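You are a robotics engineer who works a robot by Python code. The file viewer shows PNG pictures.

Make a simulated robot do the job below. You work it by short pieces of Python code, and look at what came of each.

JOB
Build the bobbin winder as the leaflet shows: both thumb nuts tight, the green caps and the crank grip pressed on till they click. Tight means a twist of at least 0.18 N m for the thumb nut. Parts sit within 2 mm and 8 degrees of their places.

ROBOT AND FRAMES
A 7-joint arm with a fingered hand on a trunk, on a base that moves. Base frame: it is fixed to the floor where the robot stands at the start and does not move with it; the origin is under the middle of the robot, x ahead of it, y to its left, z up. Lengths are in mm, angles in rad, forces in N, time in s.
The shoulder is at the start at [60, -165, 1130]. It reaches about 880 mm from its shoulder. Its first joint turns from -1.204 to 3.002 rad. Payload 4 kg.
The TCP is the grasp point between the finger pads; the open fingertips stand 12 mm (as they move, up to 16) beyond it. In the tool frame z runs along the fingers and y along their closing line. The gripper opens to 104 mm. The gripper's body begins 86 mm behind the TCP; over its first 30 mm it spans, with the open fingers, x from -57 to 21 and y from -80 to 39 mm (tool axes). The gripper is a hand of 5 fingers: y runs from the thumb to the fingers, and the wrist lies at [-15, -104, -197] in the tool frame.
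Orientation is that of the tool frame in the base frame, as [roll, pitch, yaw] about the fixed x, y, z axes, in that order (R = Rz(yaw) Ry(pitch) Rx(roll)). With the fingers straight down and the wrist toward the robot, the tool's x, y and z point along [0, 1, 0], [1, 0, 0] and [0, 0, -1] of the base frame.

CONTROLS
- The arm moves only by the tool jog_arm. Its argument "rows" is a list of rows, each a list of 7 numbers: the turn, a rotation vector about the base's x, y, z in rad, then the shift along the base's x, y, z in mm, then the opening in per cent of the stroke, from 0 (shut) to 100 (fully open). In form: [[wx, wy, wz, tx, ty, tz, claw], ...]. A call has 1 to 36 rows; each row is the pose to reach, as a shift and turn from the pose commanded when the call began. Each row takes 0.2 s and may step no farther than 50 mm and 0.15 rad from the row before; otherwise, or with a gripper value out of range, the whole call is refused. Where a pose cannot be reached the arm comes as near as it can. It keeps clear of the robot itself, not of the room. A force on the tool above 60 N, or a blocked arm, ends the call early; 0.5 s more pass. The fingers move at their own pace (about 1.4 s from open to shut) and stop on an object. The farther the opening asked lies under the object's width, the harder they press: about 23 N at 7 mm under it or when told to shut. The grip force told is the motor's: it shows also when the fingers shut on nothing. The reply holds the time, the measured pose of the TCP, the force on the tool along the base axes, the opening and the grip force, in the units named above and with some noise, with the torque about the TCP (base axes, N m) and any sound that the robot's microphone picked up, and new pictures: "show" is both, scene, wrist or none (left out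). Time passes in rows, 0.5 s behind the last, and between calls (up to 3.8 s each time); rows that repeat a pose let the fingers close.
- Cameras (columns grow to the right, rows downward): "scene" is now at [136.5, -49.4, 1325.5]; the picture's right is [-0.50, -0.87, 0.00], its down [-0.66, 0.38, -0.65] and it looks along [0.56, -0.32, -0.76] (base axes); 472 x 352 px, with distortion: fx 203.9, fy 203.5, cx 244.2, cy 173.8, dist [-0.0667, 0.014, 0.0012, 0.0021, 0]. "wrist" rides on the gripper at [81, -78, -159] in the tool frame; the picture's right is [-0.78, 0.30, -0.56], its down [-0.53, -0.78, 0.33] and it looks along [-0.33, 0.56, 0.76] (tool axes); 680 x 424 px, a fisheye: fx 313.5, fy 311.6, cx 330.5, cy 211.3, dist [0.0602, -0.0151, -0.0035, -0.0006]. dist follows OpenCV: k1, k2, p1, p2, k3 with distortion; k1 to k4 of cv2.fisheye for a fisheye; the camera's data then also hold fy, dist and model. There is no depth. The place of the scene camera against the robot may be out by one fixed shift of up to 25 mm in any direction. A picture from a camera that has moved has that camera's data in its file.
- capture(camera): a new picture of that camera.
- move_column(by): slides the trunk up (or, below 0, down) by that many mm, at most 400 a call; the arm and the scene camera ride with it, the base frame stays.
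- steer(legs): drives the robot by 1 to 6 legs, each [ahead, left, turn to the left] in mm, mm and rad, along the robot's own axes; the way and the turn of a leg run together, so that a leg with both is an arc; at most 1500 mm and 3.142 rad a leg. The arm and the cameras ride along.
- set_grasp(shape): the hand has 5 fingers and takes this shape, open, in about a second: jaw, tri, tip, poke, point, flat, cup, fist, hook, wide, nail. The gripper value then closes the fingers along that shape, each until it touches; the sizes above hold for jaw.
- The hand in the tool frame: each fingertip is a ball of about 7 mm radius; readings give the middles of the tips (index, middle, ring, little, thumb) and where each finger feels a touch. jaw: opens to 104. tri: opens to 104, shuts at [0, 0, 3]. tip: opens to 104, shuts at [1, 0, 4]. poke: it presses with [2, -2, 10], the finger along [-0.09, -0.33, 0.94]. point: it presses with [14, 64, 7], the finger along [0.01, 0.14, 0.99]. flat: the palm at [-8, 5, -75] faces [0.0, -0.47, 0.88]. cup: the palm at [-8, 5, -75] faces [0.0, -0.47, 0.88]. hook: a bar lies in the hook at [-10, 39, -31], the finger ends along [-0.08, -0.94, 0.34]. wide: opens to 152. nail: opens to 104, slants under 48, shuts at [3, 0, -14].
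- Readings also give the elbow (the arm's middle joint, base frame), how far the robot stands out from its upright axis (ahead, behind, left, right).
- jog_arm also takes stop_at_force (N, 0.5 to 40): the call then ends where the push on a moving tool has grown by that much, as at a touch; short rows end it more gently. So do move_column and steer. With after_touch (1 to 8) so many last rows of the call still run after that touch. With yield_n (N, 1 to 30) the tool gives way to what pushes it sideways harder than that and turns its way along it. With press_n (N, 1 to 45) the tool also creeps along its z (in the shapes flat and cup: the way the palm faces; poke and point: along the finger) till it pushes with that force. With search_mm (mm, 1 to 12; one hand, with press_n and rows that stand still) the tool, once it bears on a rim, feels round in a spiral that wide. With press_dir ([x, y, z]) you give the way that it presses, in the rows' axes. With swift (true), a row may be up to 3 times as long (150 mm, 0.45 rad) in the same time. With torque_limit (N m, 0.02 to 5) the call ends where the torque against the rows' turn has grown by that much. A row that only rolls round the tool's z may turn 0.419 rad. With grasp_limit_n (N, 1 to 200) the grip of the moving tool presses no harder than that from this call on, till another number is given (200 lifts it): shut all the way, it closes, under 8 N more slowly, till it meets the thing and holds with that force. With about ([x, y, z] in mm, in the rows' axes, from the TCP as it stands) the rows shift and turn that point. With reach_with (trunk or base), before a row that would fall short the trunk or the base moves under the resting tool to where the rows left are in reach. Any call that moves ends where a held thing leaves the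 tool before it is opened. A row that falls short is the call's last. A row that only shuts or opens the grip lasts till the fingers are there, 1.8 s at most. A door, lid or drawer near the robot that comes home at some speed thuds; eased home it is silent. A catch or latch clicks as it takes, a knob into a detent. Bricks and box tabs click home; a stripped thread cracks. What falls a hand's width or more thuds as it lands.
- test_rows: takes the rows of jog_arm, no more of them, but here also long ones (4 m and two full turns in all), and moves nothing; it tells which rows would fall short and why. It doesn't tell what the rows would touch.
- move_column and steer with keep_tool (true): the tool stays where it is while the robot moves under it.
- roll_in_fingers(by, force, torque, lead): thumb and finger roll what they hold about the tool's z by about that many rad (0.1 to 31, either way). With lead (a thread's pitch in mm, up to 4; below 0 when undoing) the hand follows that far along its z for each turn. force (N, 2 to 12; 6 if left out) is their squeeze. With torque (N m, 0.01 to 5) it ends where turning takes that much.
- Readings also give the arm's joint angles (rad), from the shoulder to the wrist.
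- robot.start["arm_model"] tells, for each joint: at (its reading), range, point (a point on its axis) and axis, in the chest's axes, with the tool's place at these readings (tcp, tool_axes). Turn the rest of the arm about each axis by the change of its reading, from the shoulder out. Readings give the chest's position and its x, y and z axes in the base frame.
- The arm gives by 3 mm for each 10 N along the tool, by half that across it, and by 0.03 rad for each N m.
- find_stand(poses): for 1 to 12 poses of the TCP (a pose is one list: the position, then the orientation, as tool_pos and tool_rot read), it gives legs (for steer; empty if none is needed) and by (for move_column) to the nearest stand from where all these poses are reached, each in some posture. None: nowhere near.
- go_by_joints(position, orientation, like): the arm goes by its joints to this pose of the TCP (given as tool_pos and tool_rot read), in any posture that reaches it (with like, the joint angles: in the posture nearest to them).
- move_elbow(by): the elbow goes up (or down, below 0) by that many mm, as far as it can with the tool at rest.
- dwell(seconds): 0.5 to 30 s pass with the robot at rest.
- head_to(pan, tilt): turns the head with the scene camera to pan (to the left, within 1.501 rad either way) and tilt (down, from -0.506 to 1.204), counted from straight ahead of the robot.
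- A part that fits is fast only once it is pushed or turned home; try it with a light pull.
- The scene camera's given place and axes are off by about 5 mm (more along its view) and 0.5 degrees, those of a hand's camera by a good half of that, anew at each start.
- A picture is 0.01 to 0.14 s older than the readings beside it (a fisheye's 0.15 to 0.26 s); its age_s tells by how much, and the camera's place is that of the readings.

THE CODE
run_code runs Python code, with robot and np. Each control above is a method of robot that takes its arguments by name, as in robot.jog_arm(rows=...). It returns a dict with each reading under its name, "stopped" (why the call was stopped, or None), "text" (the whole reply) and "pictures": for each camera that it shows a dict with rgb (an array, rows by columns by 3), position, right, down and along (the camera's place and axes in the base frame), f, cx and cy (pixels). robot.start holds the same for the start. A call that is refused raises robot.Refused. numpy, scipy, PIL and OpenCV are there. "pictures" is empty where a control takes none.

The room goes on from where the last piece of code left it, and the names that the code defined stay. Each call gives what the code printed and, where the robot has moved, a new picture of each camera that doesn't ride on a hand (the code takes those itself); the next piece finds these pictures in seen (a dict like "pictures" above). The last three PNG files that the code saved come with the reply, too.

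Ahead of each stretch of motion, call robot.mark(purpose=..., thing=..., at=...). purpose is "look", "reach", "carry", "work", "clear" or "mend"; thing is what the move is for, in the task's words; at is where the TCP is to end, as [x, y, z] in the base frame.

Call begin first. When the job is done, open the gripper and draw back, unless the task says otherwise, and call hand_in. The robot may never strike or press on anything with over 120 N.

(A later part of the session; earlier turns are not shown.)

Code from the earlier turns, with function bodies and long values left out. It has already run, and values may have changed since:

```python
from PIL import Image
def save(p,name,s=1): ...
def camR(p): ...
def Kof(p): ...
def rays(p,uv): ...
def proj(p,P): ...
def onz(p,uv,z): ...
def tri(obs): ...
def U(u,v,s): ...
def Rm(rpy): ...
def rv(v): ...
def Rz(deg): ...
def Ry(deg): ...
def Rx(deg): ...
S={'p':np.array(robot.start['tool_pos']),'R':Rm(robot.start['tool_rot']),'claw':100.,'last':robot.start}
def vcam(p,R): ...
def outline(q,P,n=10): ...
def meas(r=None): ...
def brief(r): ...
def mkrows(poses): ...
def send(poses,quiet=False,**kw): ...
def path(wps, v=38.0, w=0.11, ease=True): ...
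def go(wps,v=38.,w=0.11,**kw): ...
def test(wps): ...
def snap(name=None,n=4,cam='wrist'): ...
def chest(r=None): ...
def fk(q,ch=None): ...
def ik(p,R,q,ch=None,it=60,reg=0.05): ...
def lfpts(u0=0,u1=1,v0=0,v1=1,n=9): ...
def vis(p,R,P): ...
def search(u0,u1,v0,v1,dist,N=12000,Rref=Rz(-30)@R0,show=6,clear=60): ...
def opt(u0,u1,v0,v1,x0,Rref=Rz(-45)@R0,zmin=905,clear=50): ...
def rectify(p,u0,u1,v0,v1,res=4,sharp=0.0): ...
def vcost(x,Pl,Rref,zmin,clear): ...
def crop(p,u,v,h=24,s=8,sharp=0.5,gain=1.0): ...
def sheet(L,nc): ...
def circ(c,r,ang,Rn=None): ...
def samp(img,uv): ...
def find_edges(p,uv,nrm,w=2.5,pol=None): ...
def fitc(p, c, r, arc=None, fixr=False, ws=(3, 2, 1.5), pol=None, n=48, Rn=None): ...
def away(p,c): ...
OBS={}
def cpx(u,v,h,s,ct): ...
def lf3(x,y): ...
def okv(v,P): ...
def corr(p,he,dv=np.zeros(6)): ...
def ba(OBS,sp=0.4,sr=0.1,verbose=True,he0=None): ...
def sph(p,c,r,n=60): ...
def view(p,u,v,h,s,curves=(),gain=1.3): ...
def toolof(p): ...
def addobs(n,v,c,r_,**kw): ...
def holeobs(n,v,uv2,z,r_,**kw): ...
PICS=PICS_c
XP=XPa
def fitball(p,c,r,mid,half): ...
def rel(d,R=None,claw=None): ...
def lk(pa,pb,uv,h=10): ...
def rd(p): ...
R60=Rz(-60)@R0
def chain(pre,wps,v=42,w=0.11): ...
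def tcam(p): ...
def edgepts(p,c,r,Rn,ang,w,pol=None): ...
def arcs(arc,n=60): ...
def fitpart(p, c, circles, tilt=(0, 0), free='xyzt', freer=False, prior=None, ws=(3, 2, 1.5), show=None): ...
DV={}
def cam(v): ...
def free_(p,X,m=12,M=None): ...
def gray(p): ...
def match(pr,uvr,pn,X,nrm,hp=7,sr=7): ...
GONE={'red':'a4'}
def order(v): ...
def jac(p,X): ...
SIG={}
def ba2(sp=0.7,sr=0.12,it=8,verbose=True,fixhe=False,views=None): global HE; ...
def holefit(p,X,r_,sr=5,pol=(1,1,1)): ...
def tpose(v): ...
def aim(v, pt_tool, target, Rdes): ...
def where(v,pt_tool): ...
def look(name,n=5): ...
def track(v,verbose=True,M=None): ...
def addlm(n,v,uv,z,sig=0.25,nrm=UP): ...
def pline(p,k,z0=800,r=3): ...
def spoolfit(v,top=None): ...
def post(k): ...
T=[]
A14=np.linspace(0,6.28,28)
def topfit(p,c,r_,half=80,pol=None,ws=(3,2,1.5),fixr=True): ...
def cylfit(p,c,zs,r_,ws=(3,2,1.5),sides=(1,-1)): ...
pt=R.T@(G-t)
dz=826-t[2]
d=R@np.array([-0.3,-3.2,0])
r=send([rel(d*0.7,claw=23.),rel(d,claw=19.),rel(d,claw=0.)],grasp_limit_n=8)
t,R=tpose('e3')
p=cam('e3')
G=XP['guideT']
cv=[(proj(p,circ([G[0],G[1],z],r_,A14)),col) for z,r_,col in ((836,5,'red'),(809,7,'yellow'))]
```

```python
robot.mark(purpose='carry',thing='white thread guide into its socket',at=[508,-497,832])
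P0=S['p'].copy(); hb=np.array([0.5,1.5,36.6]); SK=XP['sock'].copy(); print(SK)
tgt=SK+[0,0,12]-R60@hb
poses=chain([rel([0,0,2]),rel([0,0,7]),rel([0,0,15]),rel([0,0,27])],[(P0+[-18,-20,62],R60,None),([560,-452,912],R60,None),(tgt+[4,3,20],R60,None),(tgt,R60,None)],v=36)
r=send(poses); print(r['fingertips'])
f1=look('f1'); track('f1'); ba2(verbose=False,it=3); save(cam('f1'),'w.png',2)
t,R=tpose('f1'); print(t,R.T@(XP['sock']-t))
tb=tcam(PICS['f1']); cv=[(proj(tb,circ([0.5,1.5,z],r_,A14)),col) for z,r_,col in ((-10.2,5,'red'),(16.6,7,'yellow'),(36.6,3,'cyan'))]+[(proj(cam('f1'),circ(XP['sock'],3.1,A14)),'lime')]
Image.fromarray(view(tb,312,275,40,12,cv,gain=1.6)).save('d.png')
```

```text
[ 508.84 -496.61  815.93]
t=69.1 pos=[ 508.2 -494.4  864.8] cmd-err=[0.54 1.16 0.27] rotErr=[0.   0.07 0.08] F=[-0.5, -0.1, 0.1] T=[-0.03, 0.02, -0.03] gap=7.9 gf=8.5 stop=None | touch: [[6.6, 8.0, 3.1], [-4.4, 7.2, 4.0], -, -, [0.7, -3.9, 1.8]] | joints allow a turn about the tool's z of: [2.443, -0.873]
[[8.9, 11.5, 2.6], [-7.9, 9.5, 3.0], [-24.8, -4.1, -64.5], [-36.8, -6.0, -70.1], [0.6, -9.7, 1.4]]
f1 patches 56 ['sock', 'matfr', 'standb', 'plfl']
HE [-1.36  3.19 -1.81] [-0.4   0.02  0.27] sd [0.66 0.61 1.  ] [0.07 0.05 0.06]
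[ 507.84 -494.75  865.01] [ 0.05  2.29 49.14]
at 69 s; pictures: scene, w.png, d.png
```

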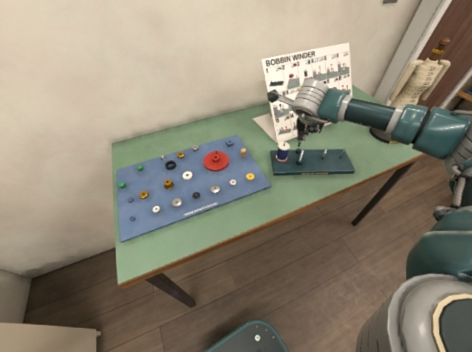

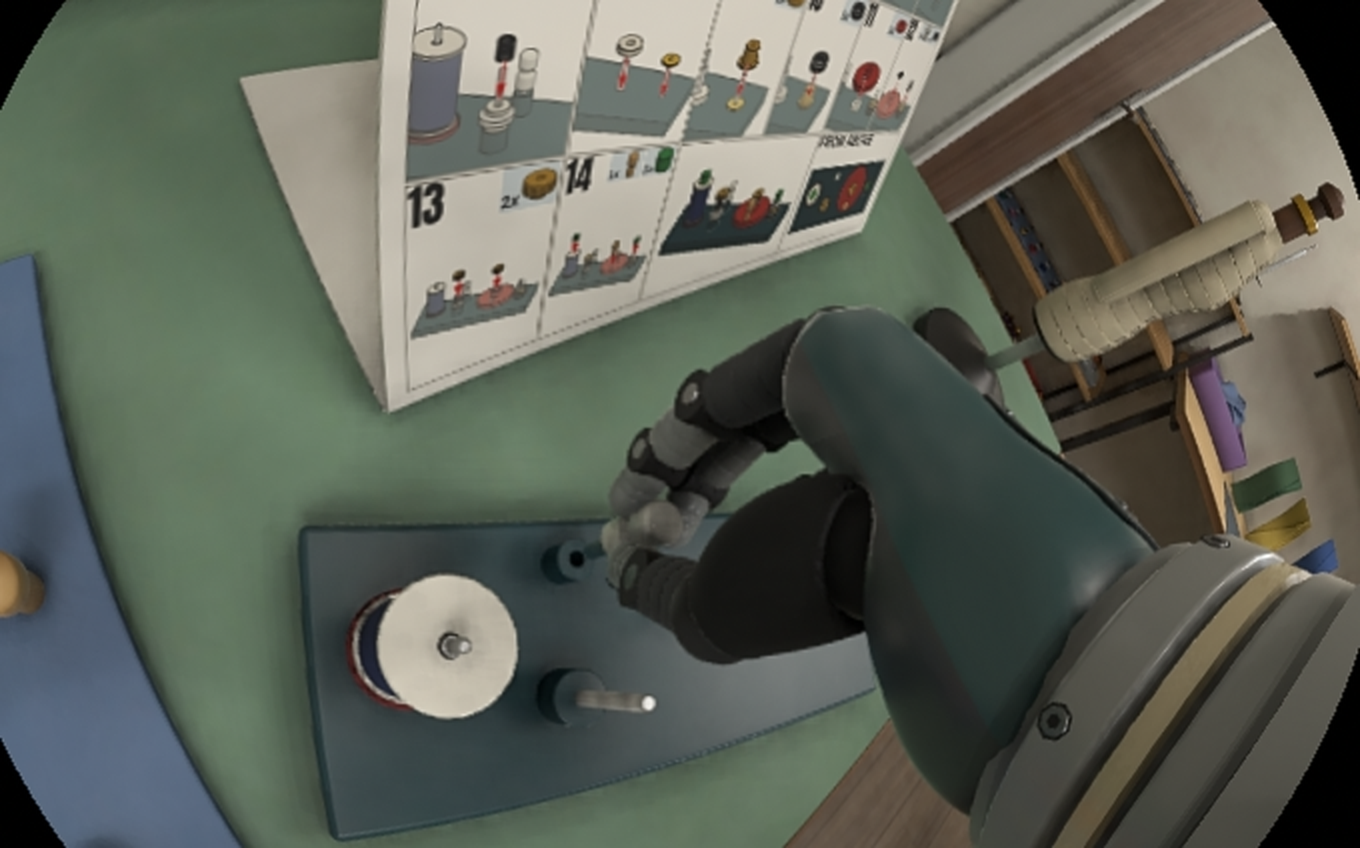

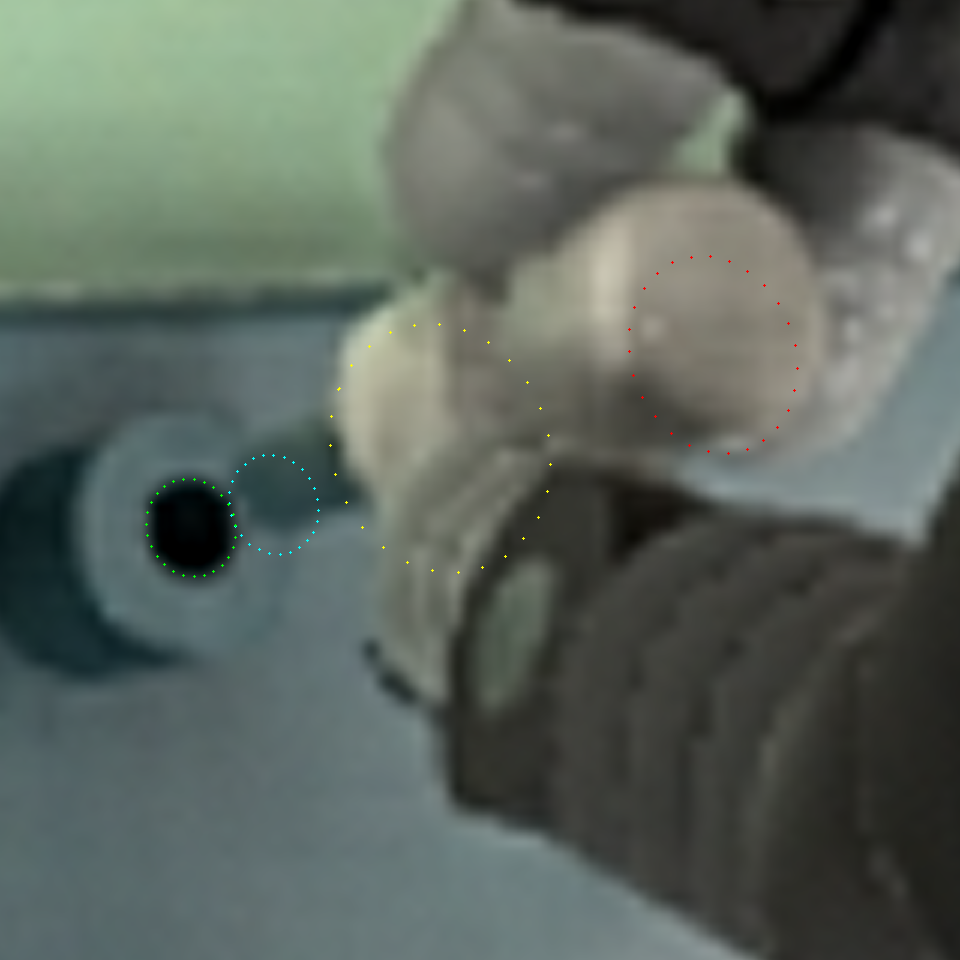

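```python
p=cam('f1')
c,rr,e=fitc(p,onz(p,U(649,703,2),861)[0],2.3,pol=(-1,-1,-1),ws=(1.5,1,1)); print('p2',c,rr,e); OBS['p2top']['f1']=proj(p,c)[0]
t2=tcam(PICS['e2']); tt,RR=tpose('e2'); g0=RR.T@(XP['guideT']-tt); print('e2 guide',g0)
out=[];T=[]
for tb_,g in ((t2,g0),(tb,np.array([0.5,2.8,-10.2]))):
    x1,e1_,cv1=fitpart(tb_,g+[0,0,1.5],[(0,6.8,[(60,170)],(-1,-1,-1))],free='xy',ws=(2,1.5,1)); 
    x2,e2_,cv2_=fitpart(tb_,g+[0,0,26.6],[(0,7,[(-50,35)],(-1,-1,-1))],free='xy',ws=(2,1.5,1)); print(x1[:3],e1_,x2[:3],e2_)
    T.append(view(tb_,312,272,32,11,cv1+cv2_,gain=1.6))
x3,e3_,cv3=fitpart(tb,[0.5,3,36.],[(0,2.9,[(-140,50)],(1,1,1))],free='xy',ws=(1.5,1,1)); print(x3[:3],e3_)
T[1]=view(tb,312,272,32,11,cv1+cv2_+cv3,gain=1.6)
T+=[view(p,*U(600,698,2),32,11,[(proj(p,circ(c,rr,A14)),'red'),(proj(p,circ([c[0],c[1],815],10,A14)),'yellow'),(proj(p,circ([c[0],c[1],800],10,A14)),'yellow')],gain=1.6),view(p,*U(455,645,2),16,22,[(proj(p,circ(post(1),2,A14)),'red')],gain=1.)]
Image.fromarray(sheet(T,2)).save('d.png')
```

```text
p2 [ 467.02 -466.65  861.  ] 2.1216086687443405 0.1340039966693966
e2 guide [-0.51 -2.13 -9.7 ]
[-1.06 -1.19 -8.2 ] 0.29057675420351303 [-0.54 -1.46 16.9 ] 0.029632725876537026
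[ 0.49  4.57 -8.7 ] 0.14143678756406544 [ 1.04  3.4  16.4 ] 0.12713632264761032
[ 0.76  2.65 36.  ] 0.05271858872812562
at 69 s; pictures: d.png
```

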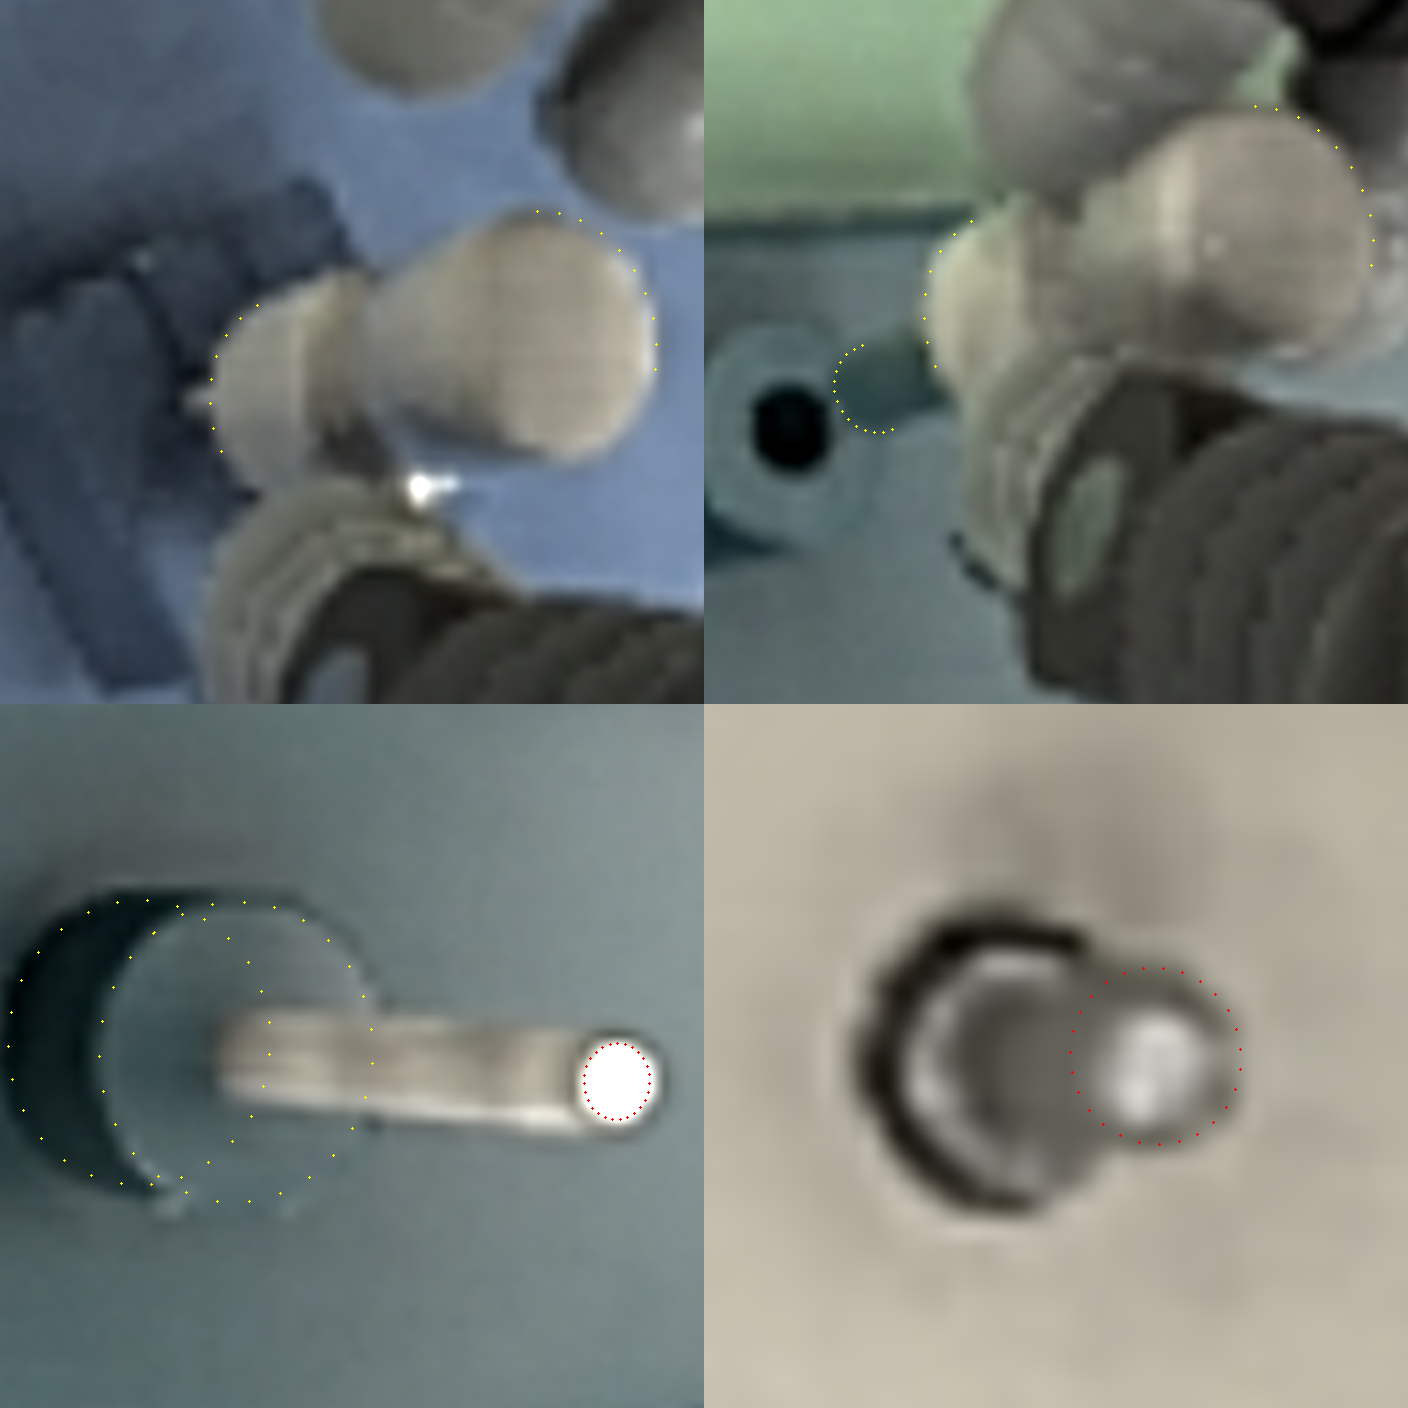

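```python
OBS['p1top']['f1']=np.array(U(455,645,2))+(np.array([1158-704,1058-704])+.5)/22-16
c,rr,e=fitc(p,[467,-466.7,815],10.3,arc=[(away(p,[467,-466.7,815])+180,75)],ws=(2,1.5,1),fixr=True); print(c,e); OBS['boss']['f1']=proj(p,c)[0]; SIG['boss']=0.4
ba2(verbose=False,it=3); print(XP['p2top'],XP['boss'],XP['sock'])
hb=np.array([0.9,2.4,36.6]); Rd=R60@rv([-0.025,0,0])
pc,Rc=aim('f1',hb,XP['sock']+[0,0,2.2],Rd)
r=go([(pc,Rc,None)],v=6)
f2=look('f2'); track('f2'); ba2(verbose=False,it=3)
tb=tcam(PICS['f2']); x3,e3_,cv3=fitpart(tb,[0.76,2.65,36.],[(0,2.9,[(-140,-100),(10,50)],(1,1,1))],free='xy',ws=(1,1)); print(x3[:3],e3_)
x2,e2_,cv2_=fitpart(tb,[1.04,3.4,16.4],[(0,7,[(-50,35)],(-1,-1,-1))],free='xy',ws=(2,1.5,1)); print(x2[:3])
print(where('f2',hb)-XP['sock'])
Image.fromarray(view(tb,302,275,24,20,[(proj(tb,circ([0.9,2.4,36],2.9,A14)),'cyan'),(proj(cam('f2'),circ(XP['sock'],3.1,A14)),'lime'),(proj(cam('f2'),circ(XP['sock'],7.6,A14)),'lime')],gain=2)).save('d.png')
```

```text
[ 466.74 -466.49  815.  ] 0.087328106404959
HE [-1.34  3.14 -1.79] [-0.4   0.02  0.26] sd [0.66 0.61 1.  ] [0.07 0.05 0.06]
[ 466.98 -466.88  860.65] [ 466.77 -466.74  814.86] [ 508.95 -496.56  815.81]
t=70.0 pos=[ 507.3 -494.3  854.7] cmd-err=[0.98 0.64 0.63] rotErr=[ 0.43 -0.04  0.24] F=[-0.4, 0.4, -0.1] T=[0.0, -0.02, -0.01] gap=7.9 gf=8.2 stop=None | touch: [[6.1, 7.7, 2.9], [-4.3, 7.2, 4.0], -, -, [0.8, -3.8, 1.8]] | joints allow a turn about the tool's z of: [5.061, -1.047]
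f2 patches 57 ['matfr', 'standb', 'plfl']
HE [-1.4   3.16 -1.82] [-0.4   0.02  0.27] sd [0.66 0.61 1.  ] [0.07 0.05 0.06]
[ 2.1   0.75 36.  ] 0.12561490187315522
[ 1.08  3.47 16.4 ]
[0.25 0.07 2.98]
at 70 s; pictures: scene, d.png
```

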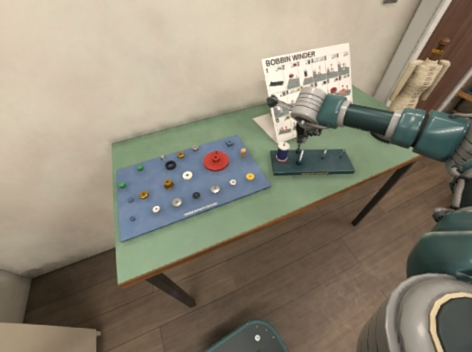

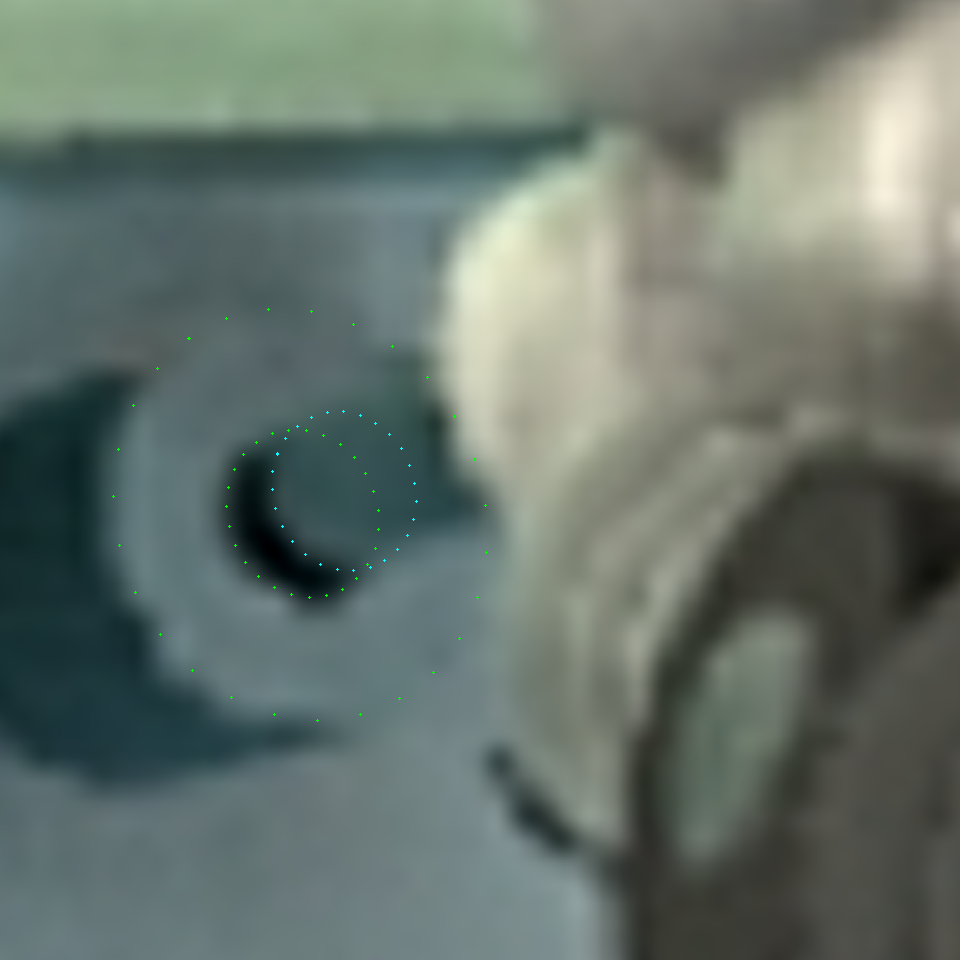

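```python
zs=[-1,-2,-3,-4,-5,-6.5,-8.5,-11,-14,-17,-19.5,-21,-22,-23,-24,-25,-26]
r=send([rel([-0.45,0,z]) for z in zs],stop_at_force=4); print(r['fingertips'])
f3=look('f3'); track('f3'); ba2(verbose=False,it=3)
tb=tcam(PICS['f3']); x2,e2_,cv2_=fitpart(tb,[1.04,3.4,16.4],[(0,7,[(-50,35)],(-1,-1,-1))],free='xy',ws=(2,1.5,1)); print(x2[:3])
print(where('f3',[1.07,2.7,16.4])-XP['sock'])
Image.fromarray(view(tb,312,272,40,12,cv2_,gain=1.7)).save('d.png')
```

```text
t=72.2 pos=[ 505.2 -494.8  849.3] cmd-err=[0. 0. 0.] rotErr=[0. 0. 0.] F=[0.3, -0.4, 0.5] T=[-0.03, 0.02, -0.03] gap=8.0 gf=8.7 stop=stopped in row 8: the force on the tool changed by as much as was asked; the commanded pose now lies on the row's line, as far along as the tool got | touch: [[6.6, 7.4, 2.6], [-4.0, 6.5, 4.5], -, -, [1.3, -3.8, 4.5]] | joints allow a turn about the tool's z of: [5.061, -1.047] | stopped in row 8: the force on the tool changed by as much as was asked; the commanded pose now lies on the row's line, as far along as the tool got
[[8.9, 11.5, 2.6], [-7.9, 9.5, 3.0], [-24.8, -4.1, -64.5], [-36.8, -6.0, -70.1], [0.5, -9.1, 1.7]]
f3 patches 55 ['matfr', 'standb', 'plfl']
HE [-1.36  3.25 -1.76] [-0.41  0.02  0.27] sd [0.65 0.61 1.  ] [0.07 0.05 0.06]
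[ 1.04  3.32 16.4 ]
[-0.06 -0.64 16.91]
at 72 s; pictures: scene, d.png
```

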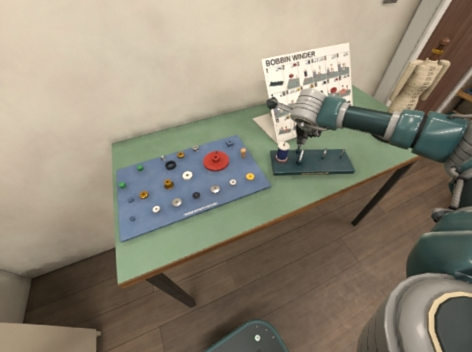

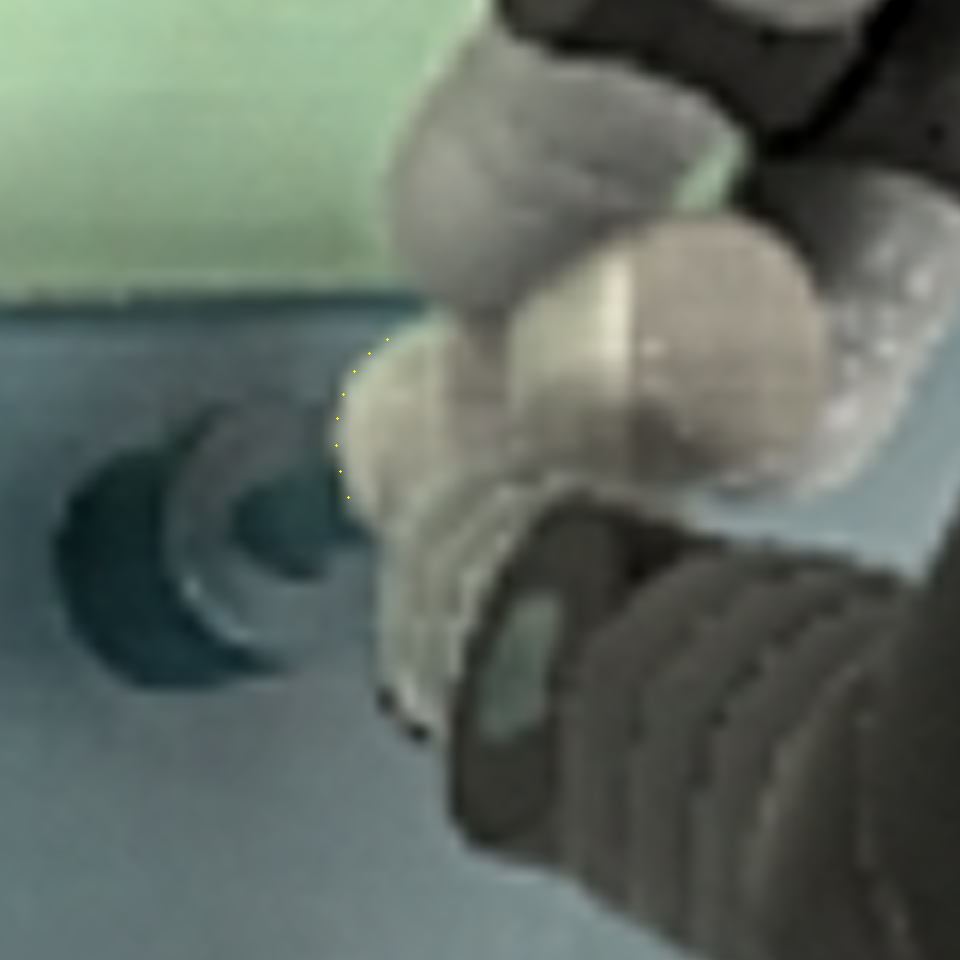

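```python
robot.mark(purpose='work',thing='press the white thread guide home',at=[506,-495,832])
r=send([rel([0,0,0])]*12,press_n=6,press_dir=[0,0,-1]); print(r['fingertips'])
f4=look('f4'); track('f4'); ba2(verbose=False,it=3)
tb=tcam(PICS['f4']); x2,e2_,cv2_=fitpart(tb,[1.04,3.4,16.4],[(0,7,[(-50,35)],(-1,-1,-1))],free='xy',ws=(2,1.5,1)); print(x2[:3])
print(where('f4',[1.07,2.7,16.4])-XP['sock'])
Image.fromarray(view(tb,312,272,40,12,cv2_,gain=1.7)).save('d.png')
```

```text
t=74.7 pos=[ 506.8 -493.7  849. ] cmd-err=[0. 0. 0.] rotErr=[0. 0. 0.] F=[-0.8, -1.0, 5.0] T=[0.01, 0.0, 0.01] gap=7.3 gf=8.3 stop=None | mean force: [0.01, -0.25, 5.16] | touch: [[5.8, 7.2, 4.5], [-4.6, 6.1, 3.6], -, -, [1.0, -3.7, 3.5]] | joints allow a turn about the tool's z of: [5.061, -1.047]
[[8.9, 11.5, 2.6], [-8.7, 8.0, 2.8], [-24.8, -4.2, -66.1], [-36.6, -5.1, -70.2], [0.5, -9.1, 1.7]]
f4 patches 55 ['matfr', 'standb', 'plfl']
HE [-1.41  3.33 -1.64] [-0.42  0.01  0.27] sd [0.65 0.61 1.  ] [0.07 0.05 0.06]
[ 0.69  3.76 16.4 ]
[-0.18  0.3  16.71]
at 75 s; pictures: scene, d.png
```

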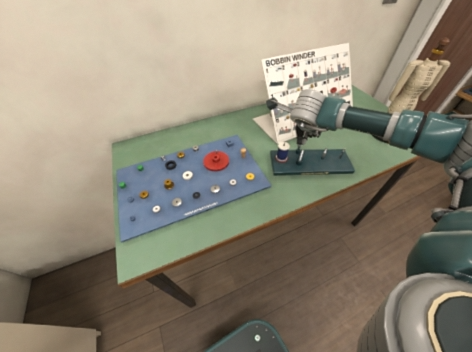

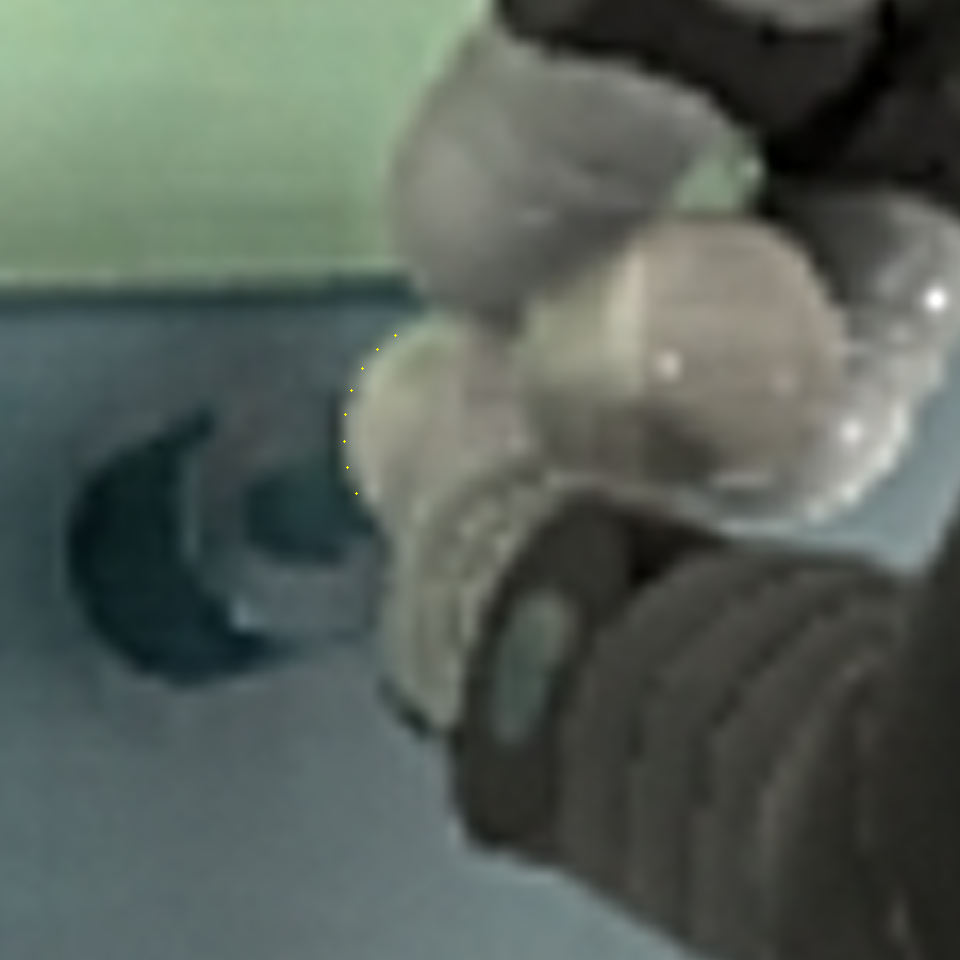

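```python
T=[]
for v in ('f1','f2','f3','f4'):
    p=cam(v); u=proj(p,XP['sock'])[0]
    src=dict(p); a=p['avg']; src['avg']=np.clip((a-15)*3.2,0,255)
    T.append(view(src,u[0]+2,u[1],15,20,[(proj(p,circ(XP['sock'],3.1,A14)),'red'),(proj(p,circ(XP['sock'],7.6,A14)),'red')],gain=1))
Image.fromarray(sheet(T,2)).save('d.png')
for v in ('f1','f2','f3','f4'): print(v,tpose(v)[0],PICS[v]['tcp'][0],DV[v][:3])
```

```text
f1 [ 507.89 -494.7   864.94] [ 508.2 -494.4  864.8] [ 0.31 -0.87  0.09]
f2 [ 506.68 -494.2   855.29] [ 507.3 -494.3  854.7] [-0.19  0.18  0.62]
f3 [ 506.38 -495.08  848.93] [ 505.2 -494.8  849.3] [ 0.61 -0.7   0.1 ]
f4 [ 506.2  -494.17  848.62] [ 506.8 -493.7  849. ] [-0.69 -0.76  0.04]
at 75 s; pictures: d.png
```

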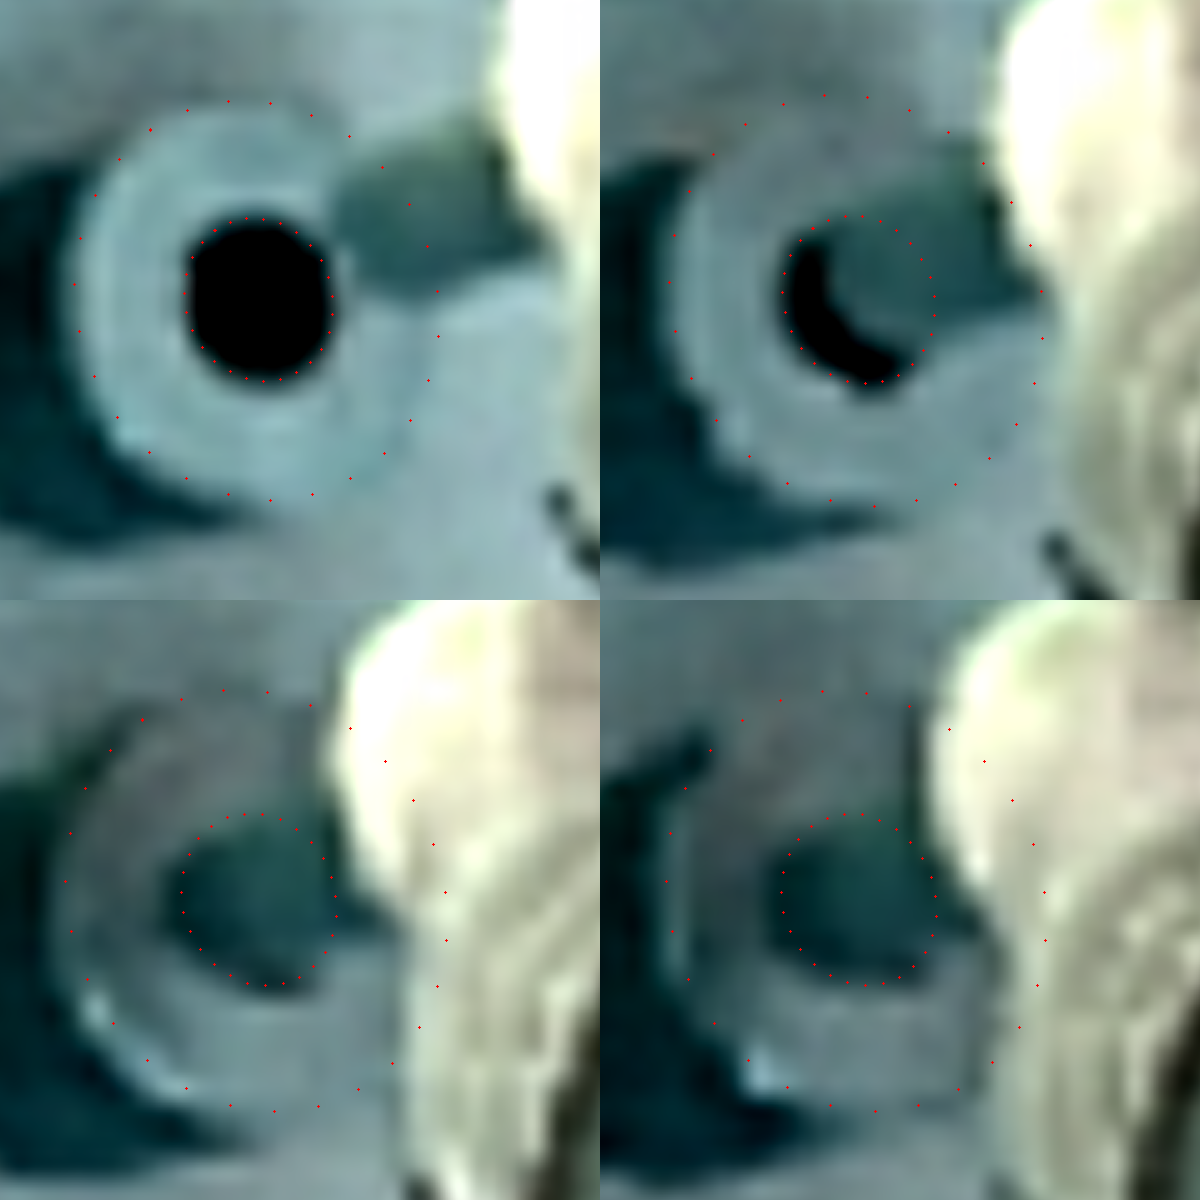

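```python
T=[]
for v in ('f1','f2','f3','f4'):
    p=tcam(PICS[v]); u=proj(p,[0.76,2.65,36])[0]
    src=dict(p); a=p['avg']; src['avg']=np.clip((a-15)*3.2,0,255)
    T.append(view(src,u[0],u[1],15,20,[(proj(p,circ([0.76,2.65,36],2.9,A14)),'red')],gain=1))
Image.fromarray(sheet(T,2)).save('d.png')
```

```text
at 75 s; pictures: d.png
```

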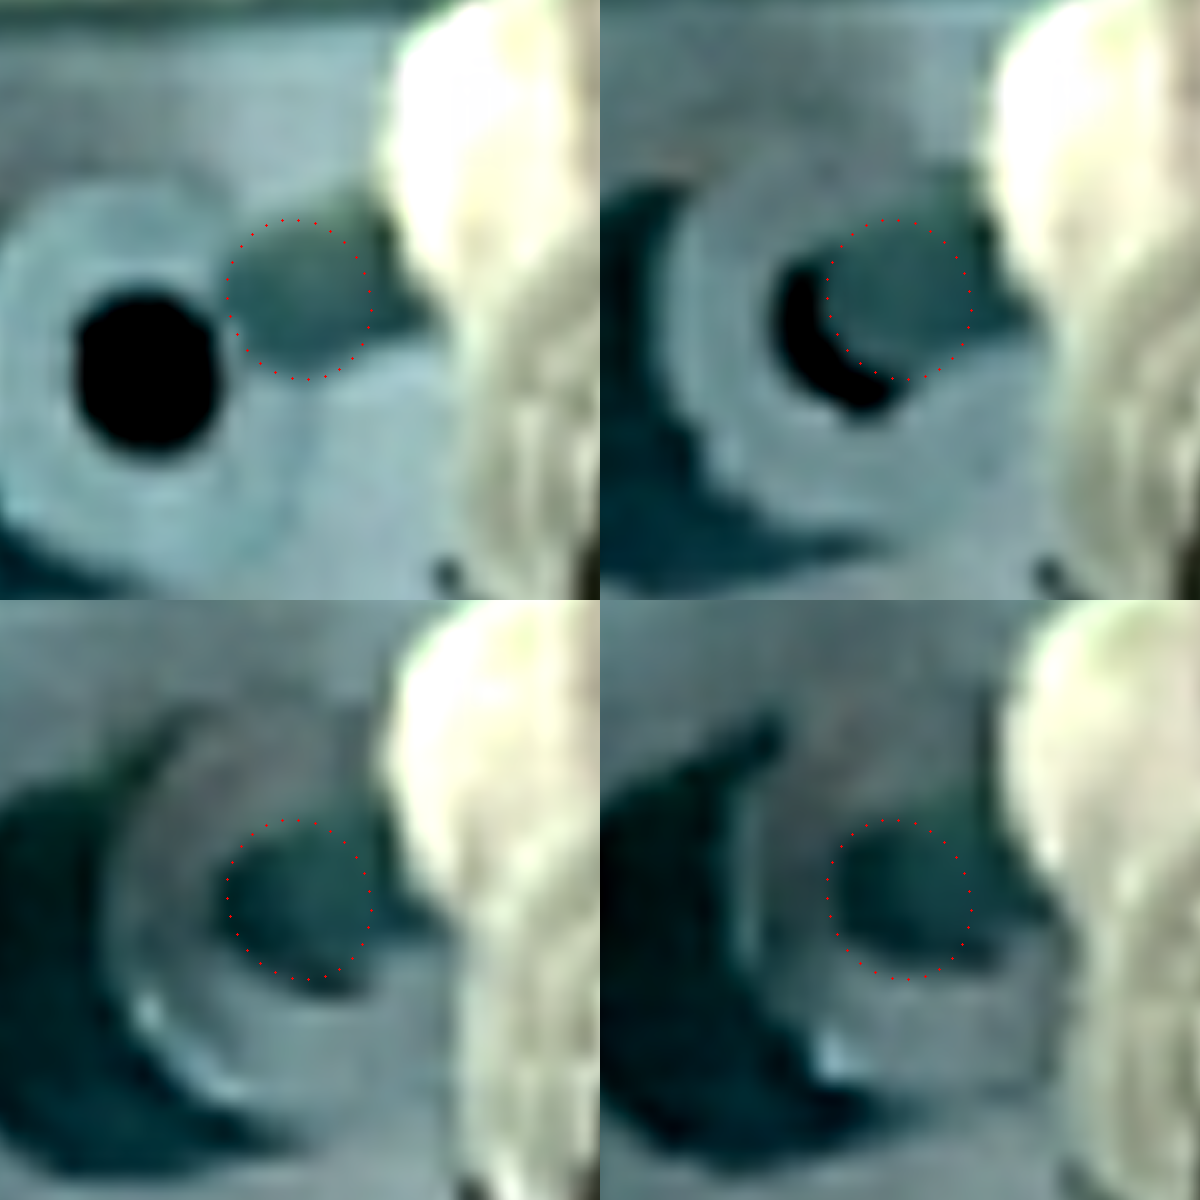

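```python
robot.mark(purpose='carry',thing='white thread guide into its socket',at=[506,-495,832])
r=send([rel([0,0,2.6]),rel([-0.25,-0.85,3.2])]); print(r['fingertips'])
f5=look('f5'); track('f5'); ba2(verbose=False,it=3)
T=[]
for v in ('f2','f5'):
    p=tcam(PICS[v]); u=proj(p,[0.76,2.65,36])[0]; q=cam(v)
    src=dict(p); a=p['avg']; src['avg']=np.clip((a-15)*3.2,0,255)
    T.append(view(src,u[0],u[1],16,22,[(proj(p,circ([0.76,2.65,36],2.9,A14)),'red'),(proj(q,circ(XP['sock'],3.1,A14)),'yellow'),(proj(q,circ(XP['sock'],7.6,A14)),'yellow')],gain=1))
Image.fromarray(sheet(T,2)).save('d.png'); print(tpose('f5')[0])
tip=onz(tb,proj(tb,[0.76,2.65,36]),33.0)[0]; print(tip,where('f5',tip)-XP['sock'])
```

```text
t=75.3 pos=[ 505.9 -495.4  849.8] cmd-err=[-0.65 -0.85 -2.4 ] rotErr=[-0.08  0.02 -0.  ] F=[-0.2, 0.4, 2.4] T=[0.04, -0.02, 0.01] gap=7.3 gf=8.0 stop=None | touch: [[6.3, 8.3, 4.2], [-5.2, 6.8, 3.5], -, -, [0.5, -4.2, 5.0]] | joints allow a turn about the tool's z of: [5.061, -0.873]
[[7.6, 11.2, 1.9], [-8.6, 7.6, 4.3], [-24.8, -4.2, -66.1], [-36.6, -5.1, -70.2], [0.5, -9.1, 1.7]]
f5 patches 54 ['matfr', 'standb', 'plfl']
HE [-1.44  3.26 -1.66] [-0.42  0.01  0.27] sd [0.65 0.6  0.99] [0.07 0.05 0.06]
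[ 505.81 -494.41  848.81]
[ 1.97  1.46 33.  ] [-0.15  1.27  0.21]
at 75 s; pictures: scene, d.png
```

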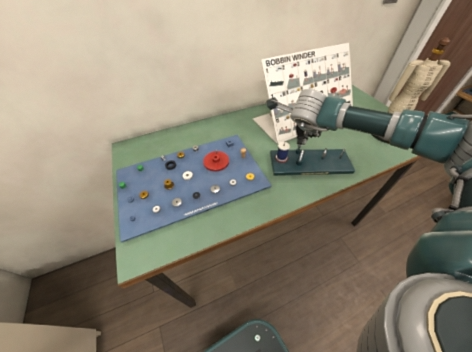

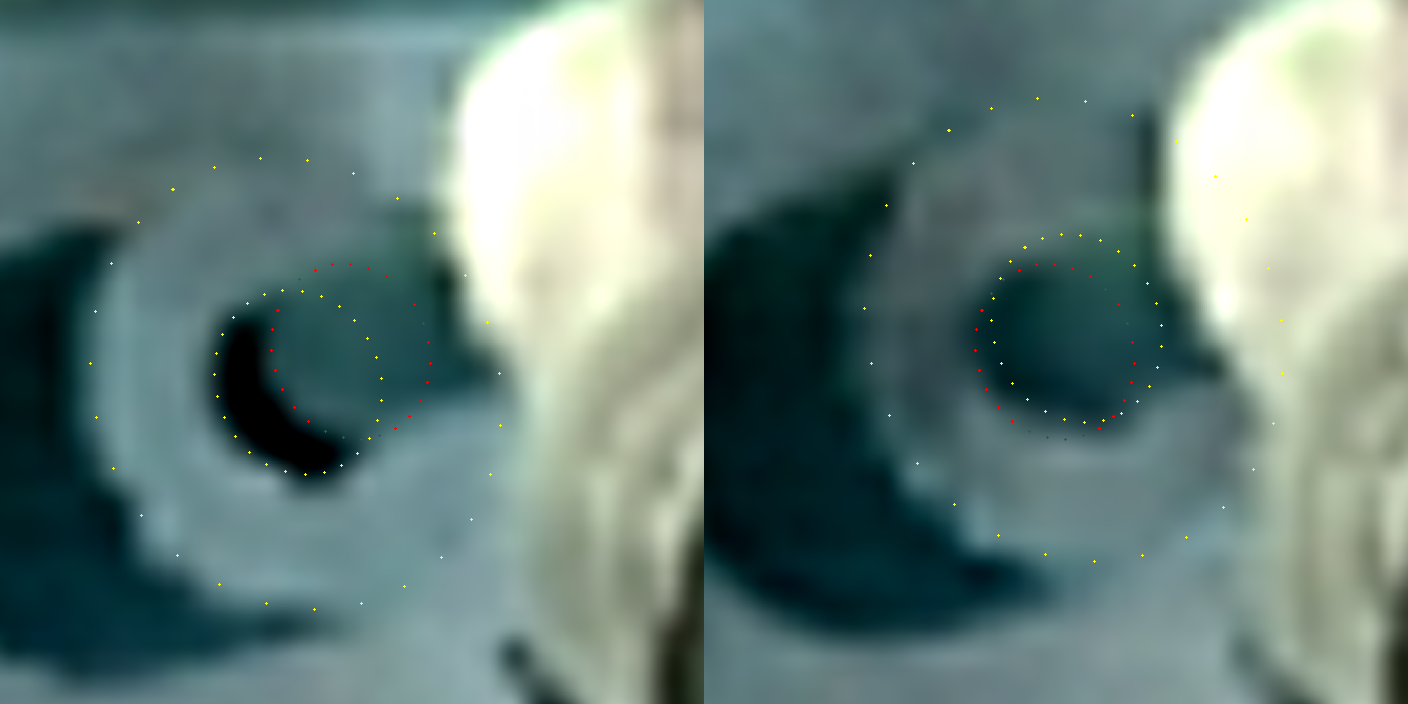

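```python
r=send([rel([0,0,2.]),rel([0.1,-0.3,3.5])]); print(r['fingertips'])
f6=look('f6'); track('f6'); ba2(verbose=False,it=3)
T=[]
for v in ('f5','f6'):
    p=tcam(PICS[v]); u=proj(p,[0.76,2.65,36])[0]; q=cam(v)
    src=dict(p); a=p['avg']; src['avg']=np.clip((a-15)*3.2,0,255)
    T.append(view(src,u[0],u[1],16,22,[(proj(p,circ([0.76,2.65,36],2.9,A14)),'red'),(proj(q,circ(XP['sock'],3.1,A14)),'yellow'),(proj(q,circ(XP['sock'],7.6,A14)),'yellow')],gain=1))
Image.fromarray(sheet(T,2)).save('d.png'); print(tpose('f6')[0])
print(tip,where('f6',tip)-XP['sock'])
```

```text
t=76.0 pos=[ 507.4 -496.1  852.9] cmd-err=[ 0.75 -1.25 -2.8 ] rotErr=[0. 0. 0.] F=[-0.8, -0.4, -0.5] T=[0.03, 0.03, -0.05] gap=7.1 gf=8.0 stop=None | touch: [[4.6, 7.3, 4.0], [-5.2, 6.0, 4.2], -, -, [0.1, -3.9, 3.6]] | joints allow a turn about the tool's z of: [5.061, -0.873]
[[7.6, 11.2, 1.9], [-8.6, 7.6, 4.3], [-24.8, -4.2, -66.1], [-36.6, -5.1, -70.2], [0.5, -9.1, 1.7]]
f6 patches 57 ['matfr', 'standb', 'plfl']
HE [-1.43  3.26 -1.52] [-0.42  0.02  0.26] sd [0.65 0.6  0.99] [0.07 0.05 0.06]
[ 505.76 -495.87  850.42]
[ 1.97  1.46 33.  ] [-0.41 -0.19  1.73]
at 76 s; pictures: scene, d.png
```

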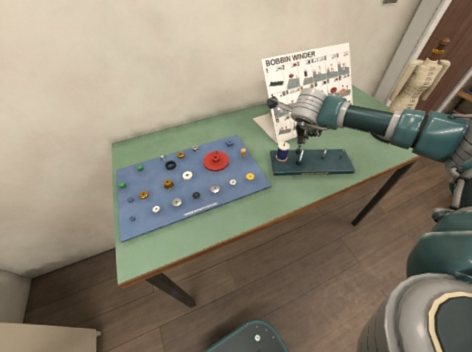

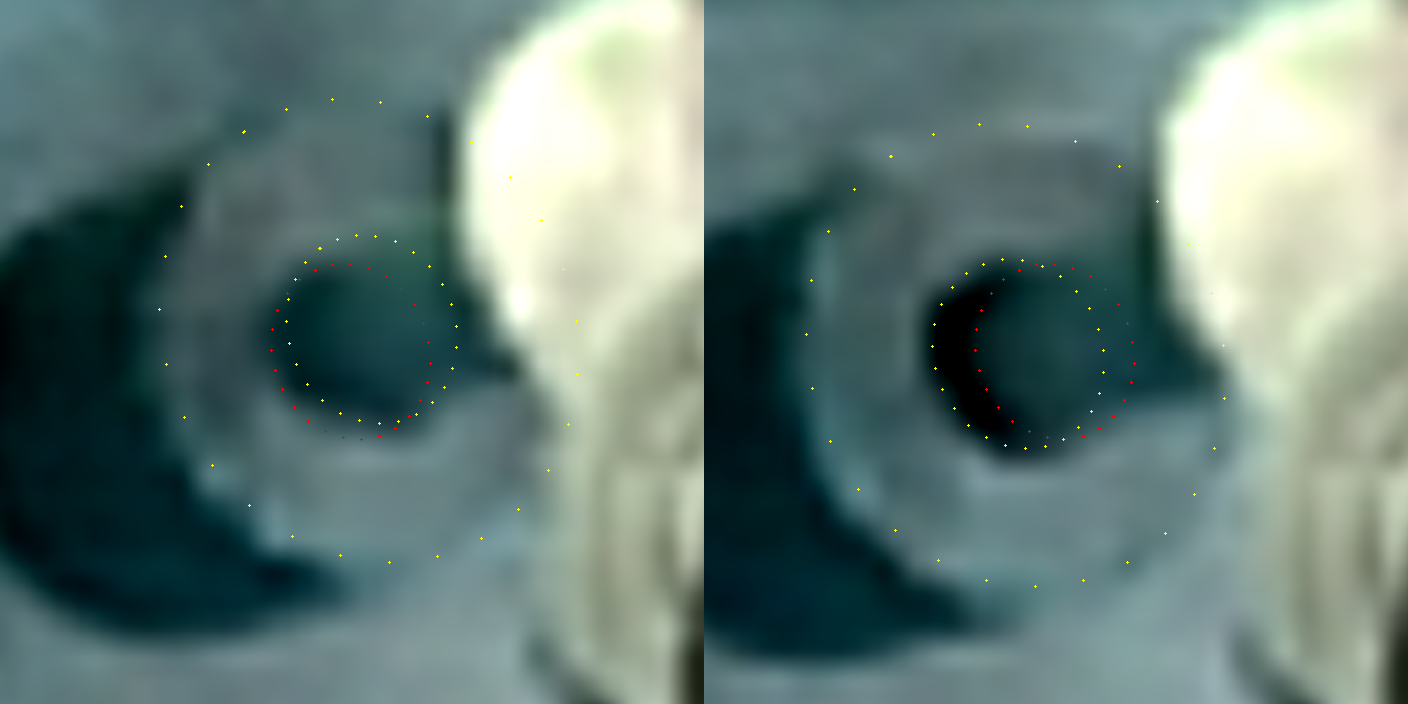

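```python
zs=[-0.8,-1.6,-2.4,-3.2,-4.2,-5.5,-7.5,-10,-13,-16,-17.5,-18.5,-19.5,-20.5,-21.5,-22.5,-23.5]
r=send([rel([0.2,0.3,z]) for z in zs],stop_at_force=3.5); print(r['fingertips'])
f7=look('f7'); track('f7'); ba2(verbose=False,it=3)
tb=tcam(PICS['f7']); print(tpose('f7')[0],where('f7',tip)-XP['sock'])
Image.fromarray(view(tb,312,272,40,12,gain=1.9)).save('d.png')
```

```text
t=79.6 pos=[ 507.9 -495.6  835.7] cmd-err=[0. 0. 0.] rotErr=[0. 0. 0.] F=[-0.7, 0.9, 0.2] T=[-0.01, 0.02, 0.01] gap=5.2 gf=8.0 stop=stopped in row 15: the force on the tool changed by as much as was asked; the commanded pose now lies on the row's line, as far along as the tool got | touch: [[5.5, 6.3, 3.1], [-5.0, 6.8, 5.4], -, -, [-0.1, -5.1, 3.2]] | joints allow a turn about the tool's z of: [5.061, -1.047] | stopped in row 15: the force on the tool changed by as much as was asked; the commanded pose now lies on the row's line, as far along as the tool got
[[8.5, 9.7, 4.0], [-8.6, 7.6, 4.3], [-24.8, -4.2, -66.1], [-36.6, -5.1, -70.2], [-0.9, -8.9, 3.2]]
f7 patches 49 ['standb', 'plfl']
HE [-1.43  3.27 -1.43] [-0.42  0.02  0.25] sd [0.64 0.6  0.99] [0.07 0.05 0.06]
[ 506.85 -495.51  833.93] [  0.68   0.15 -14.8 ]
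at 80 s; pictures: scene, d.png
```

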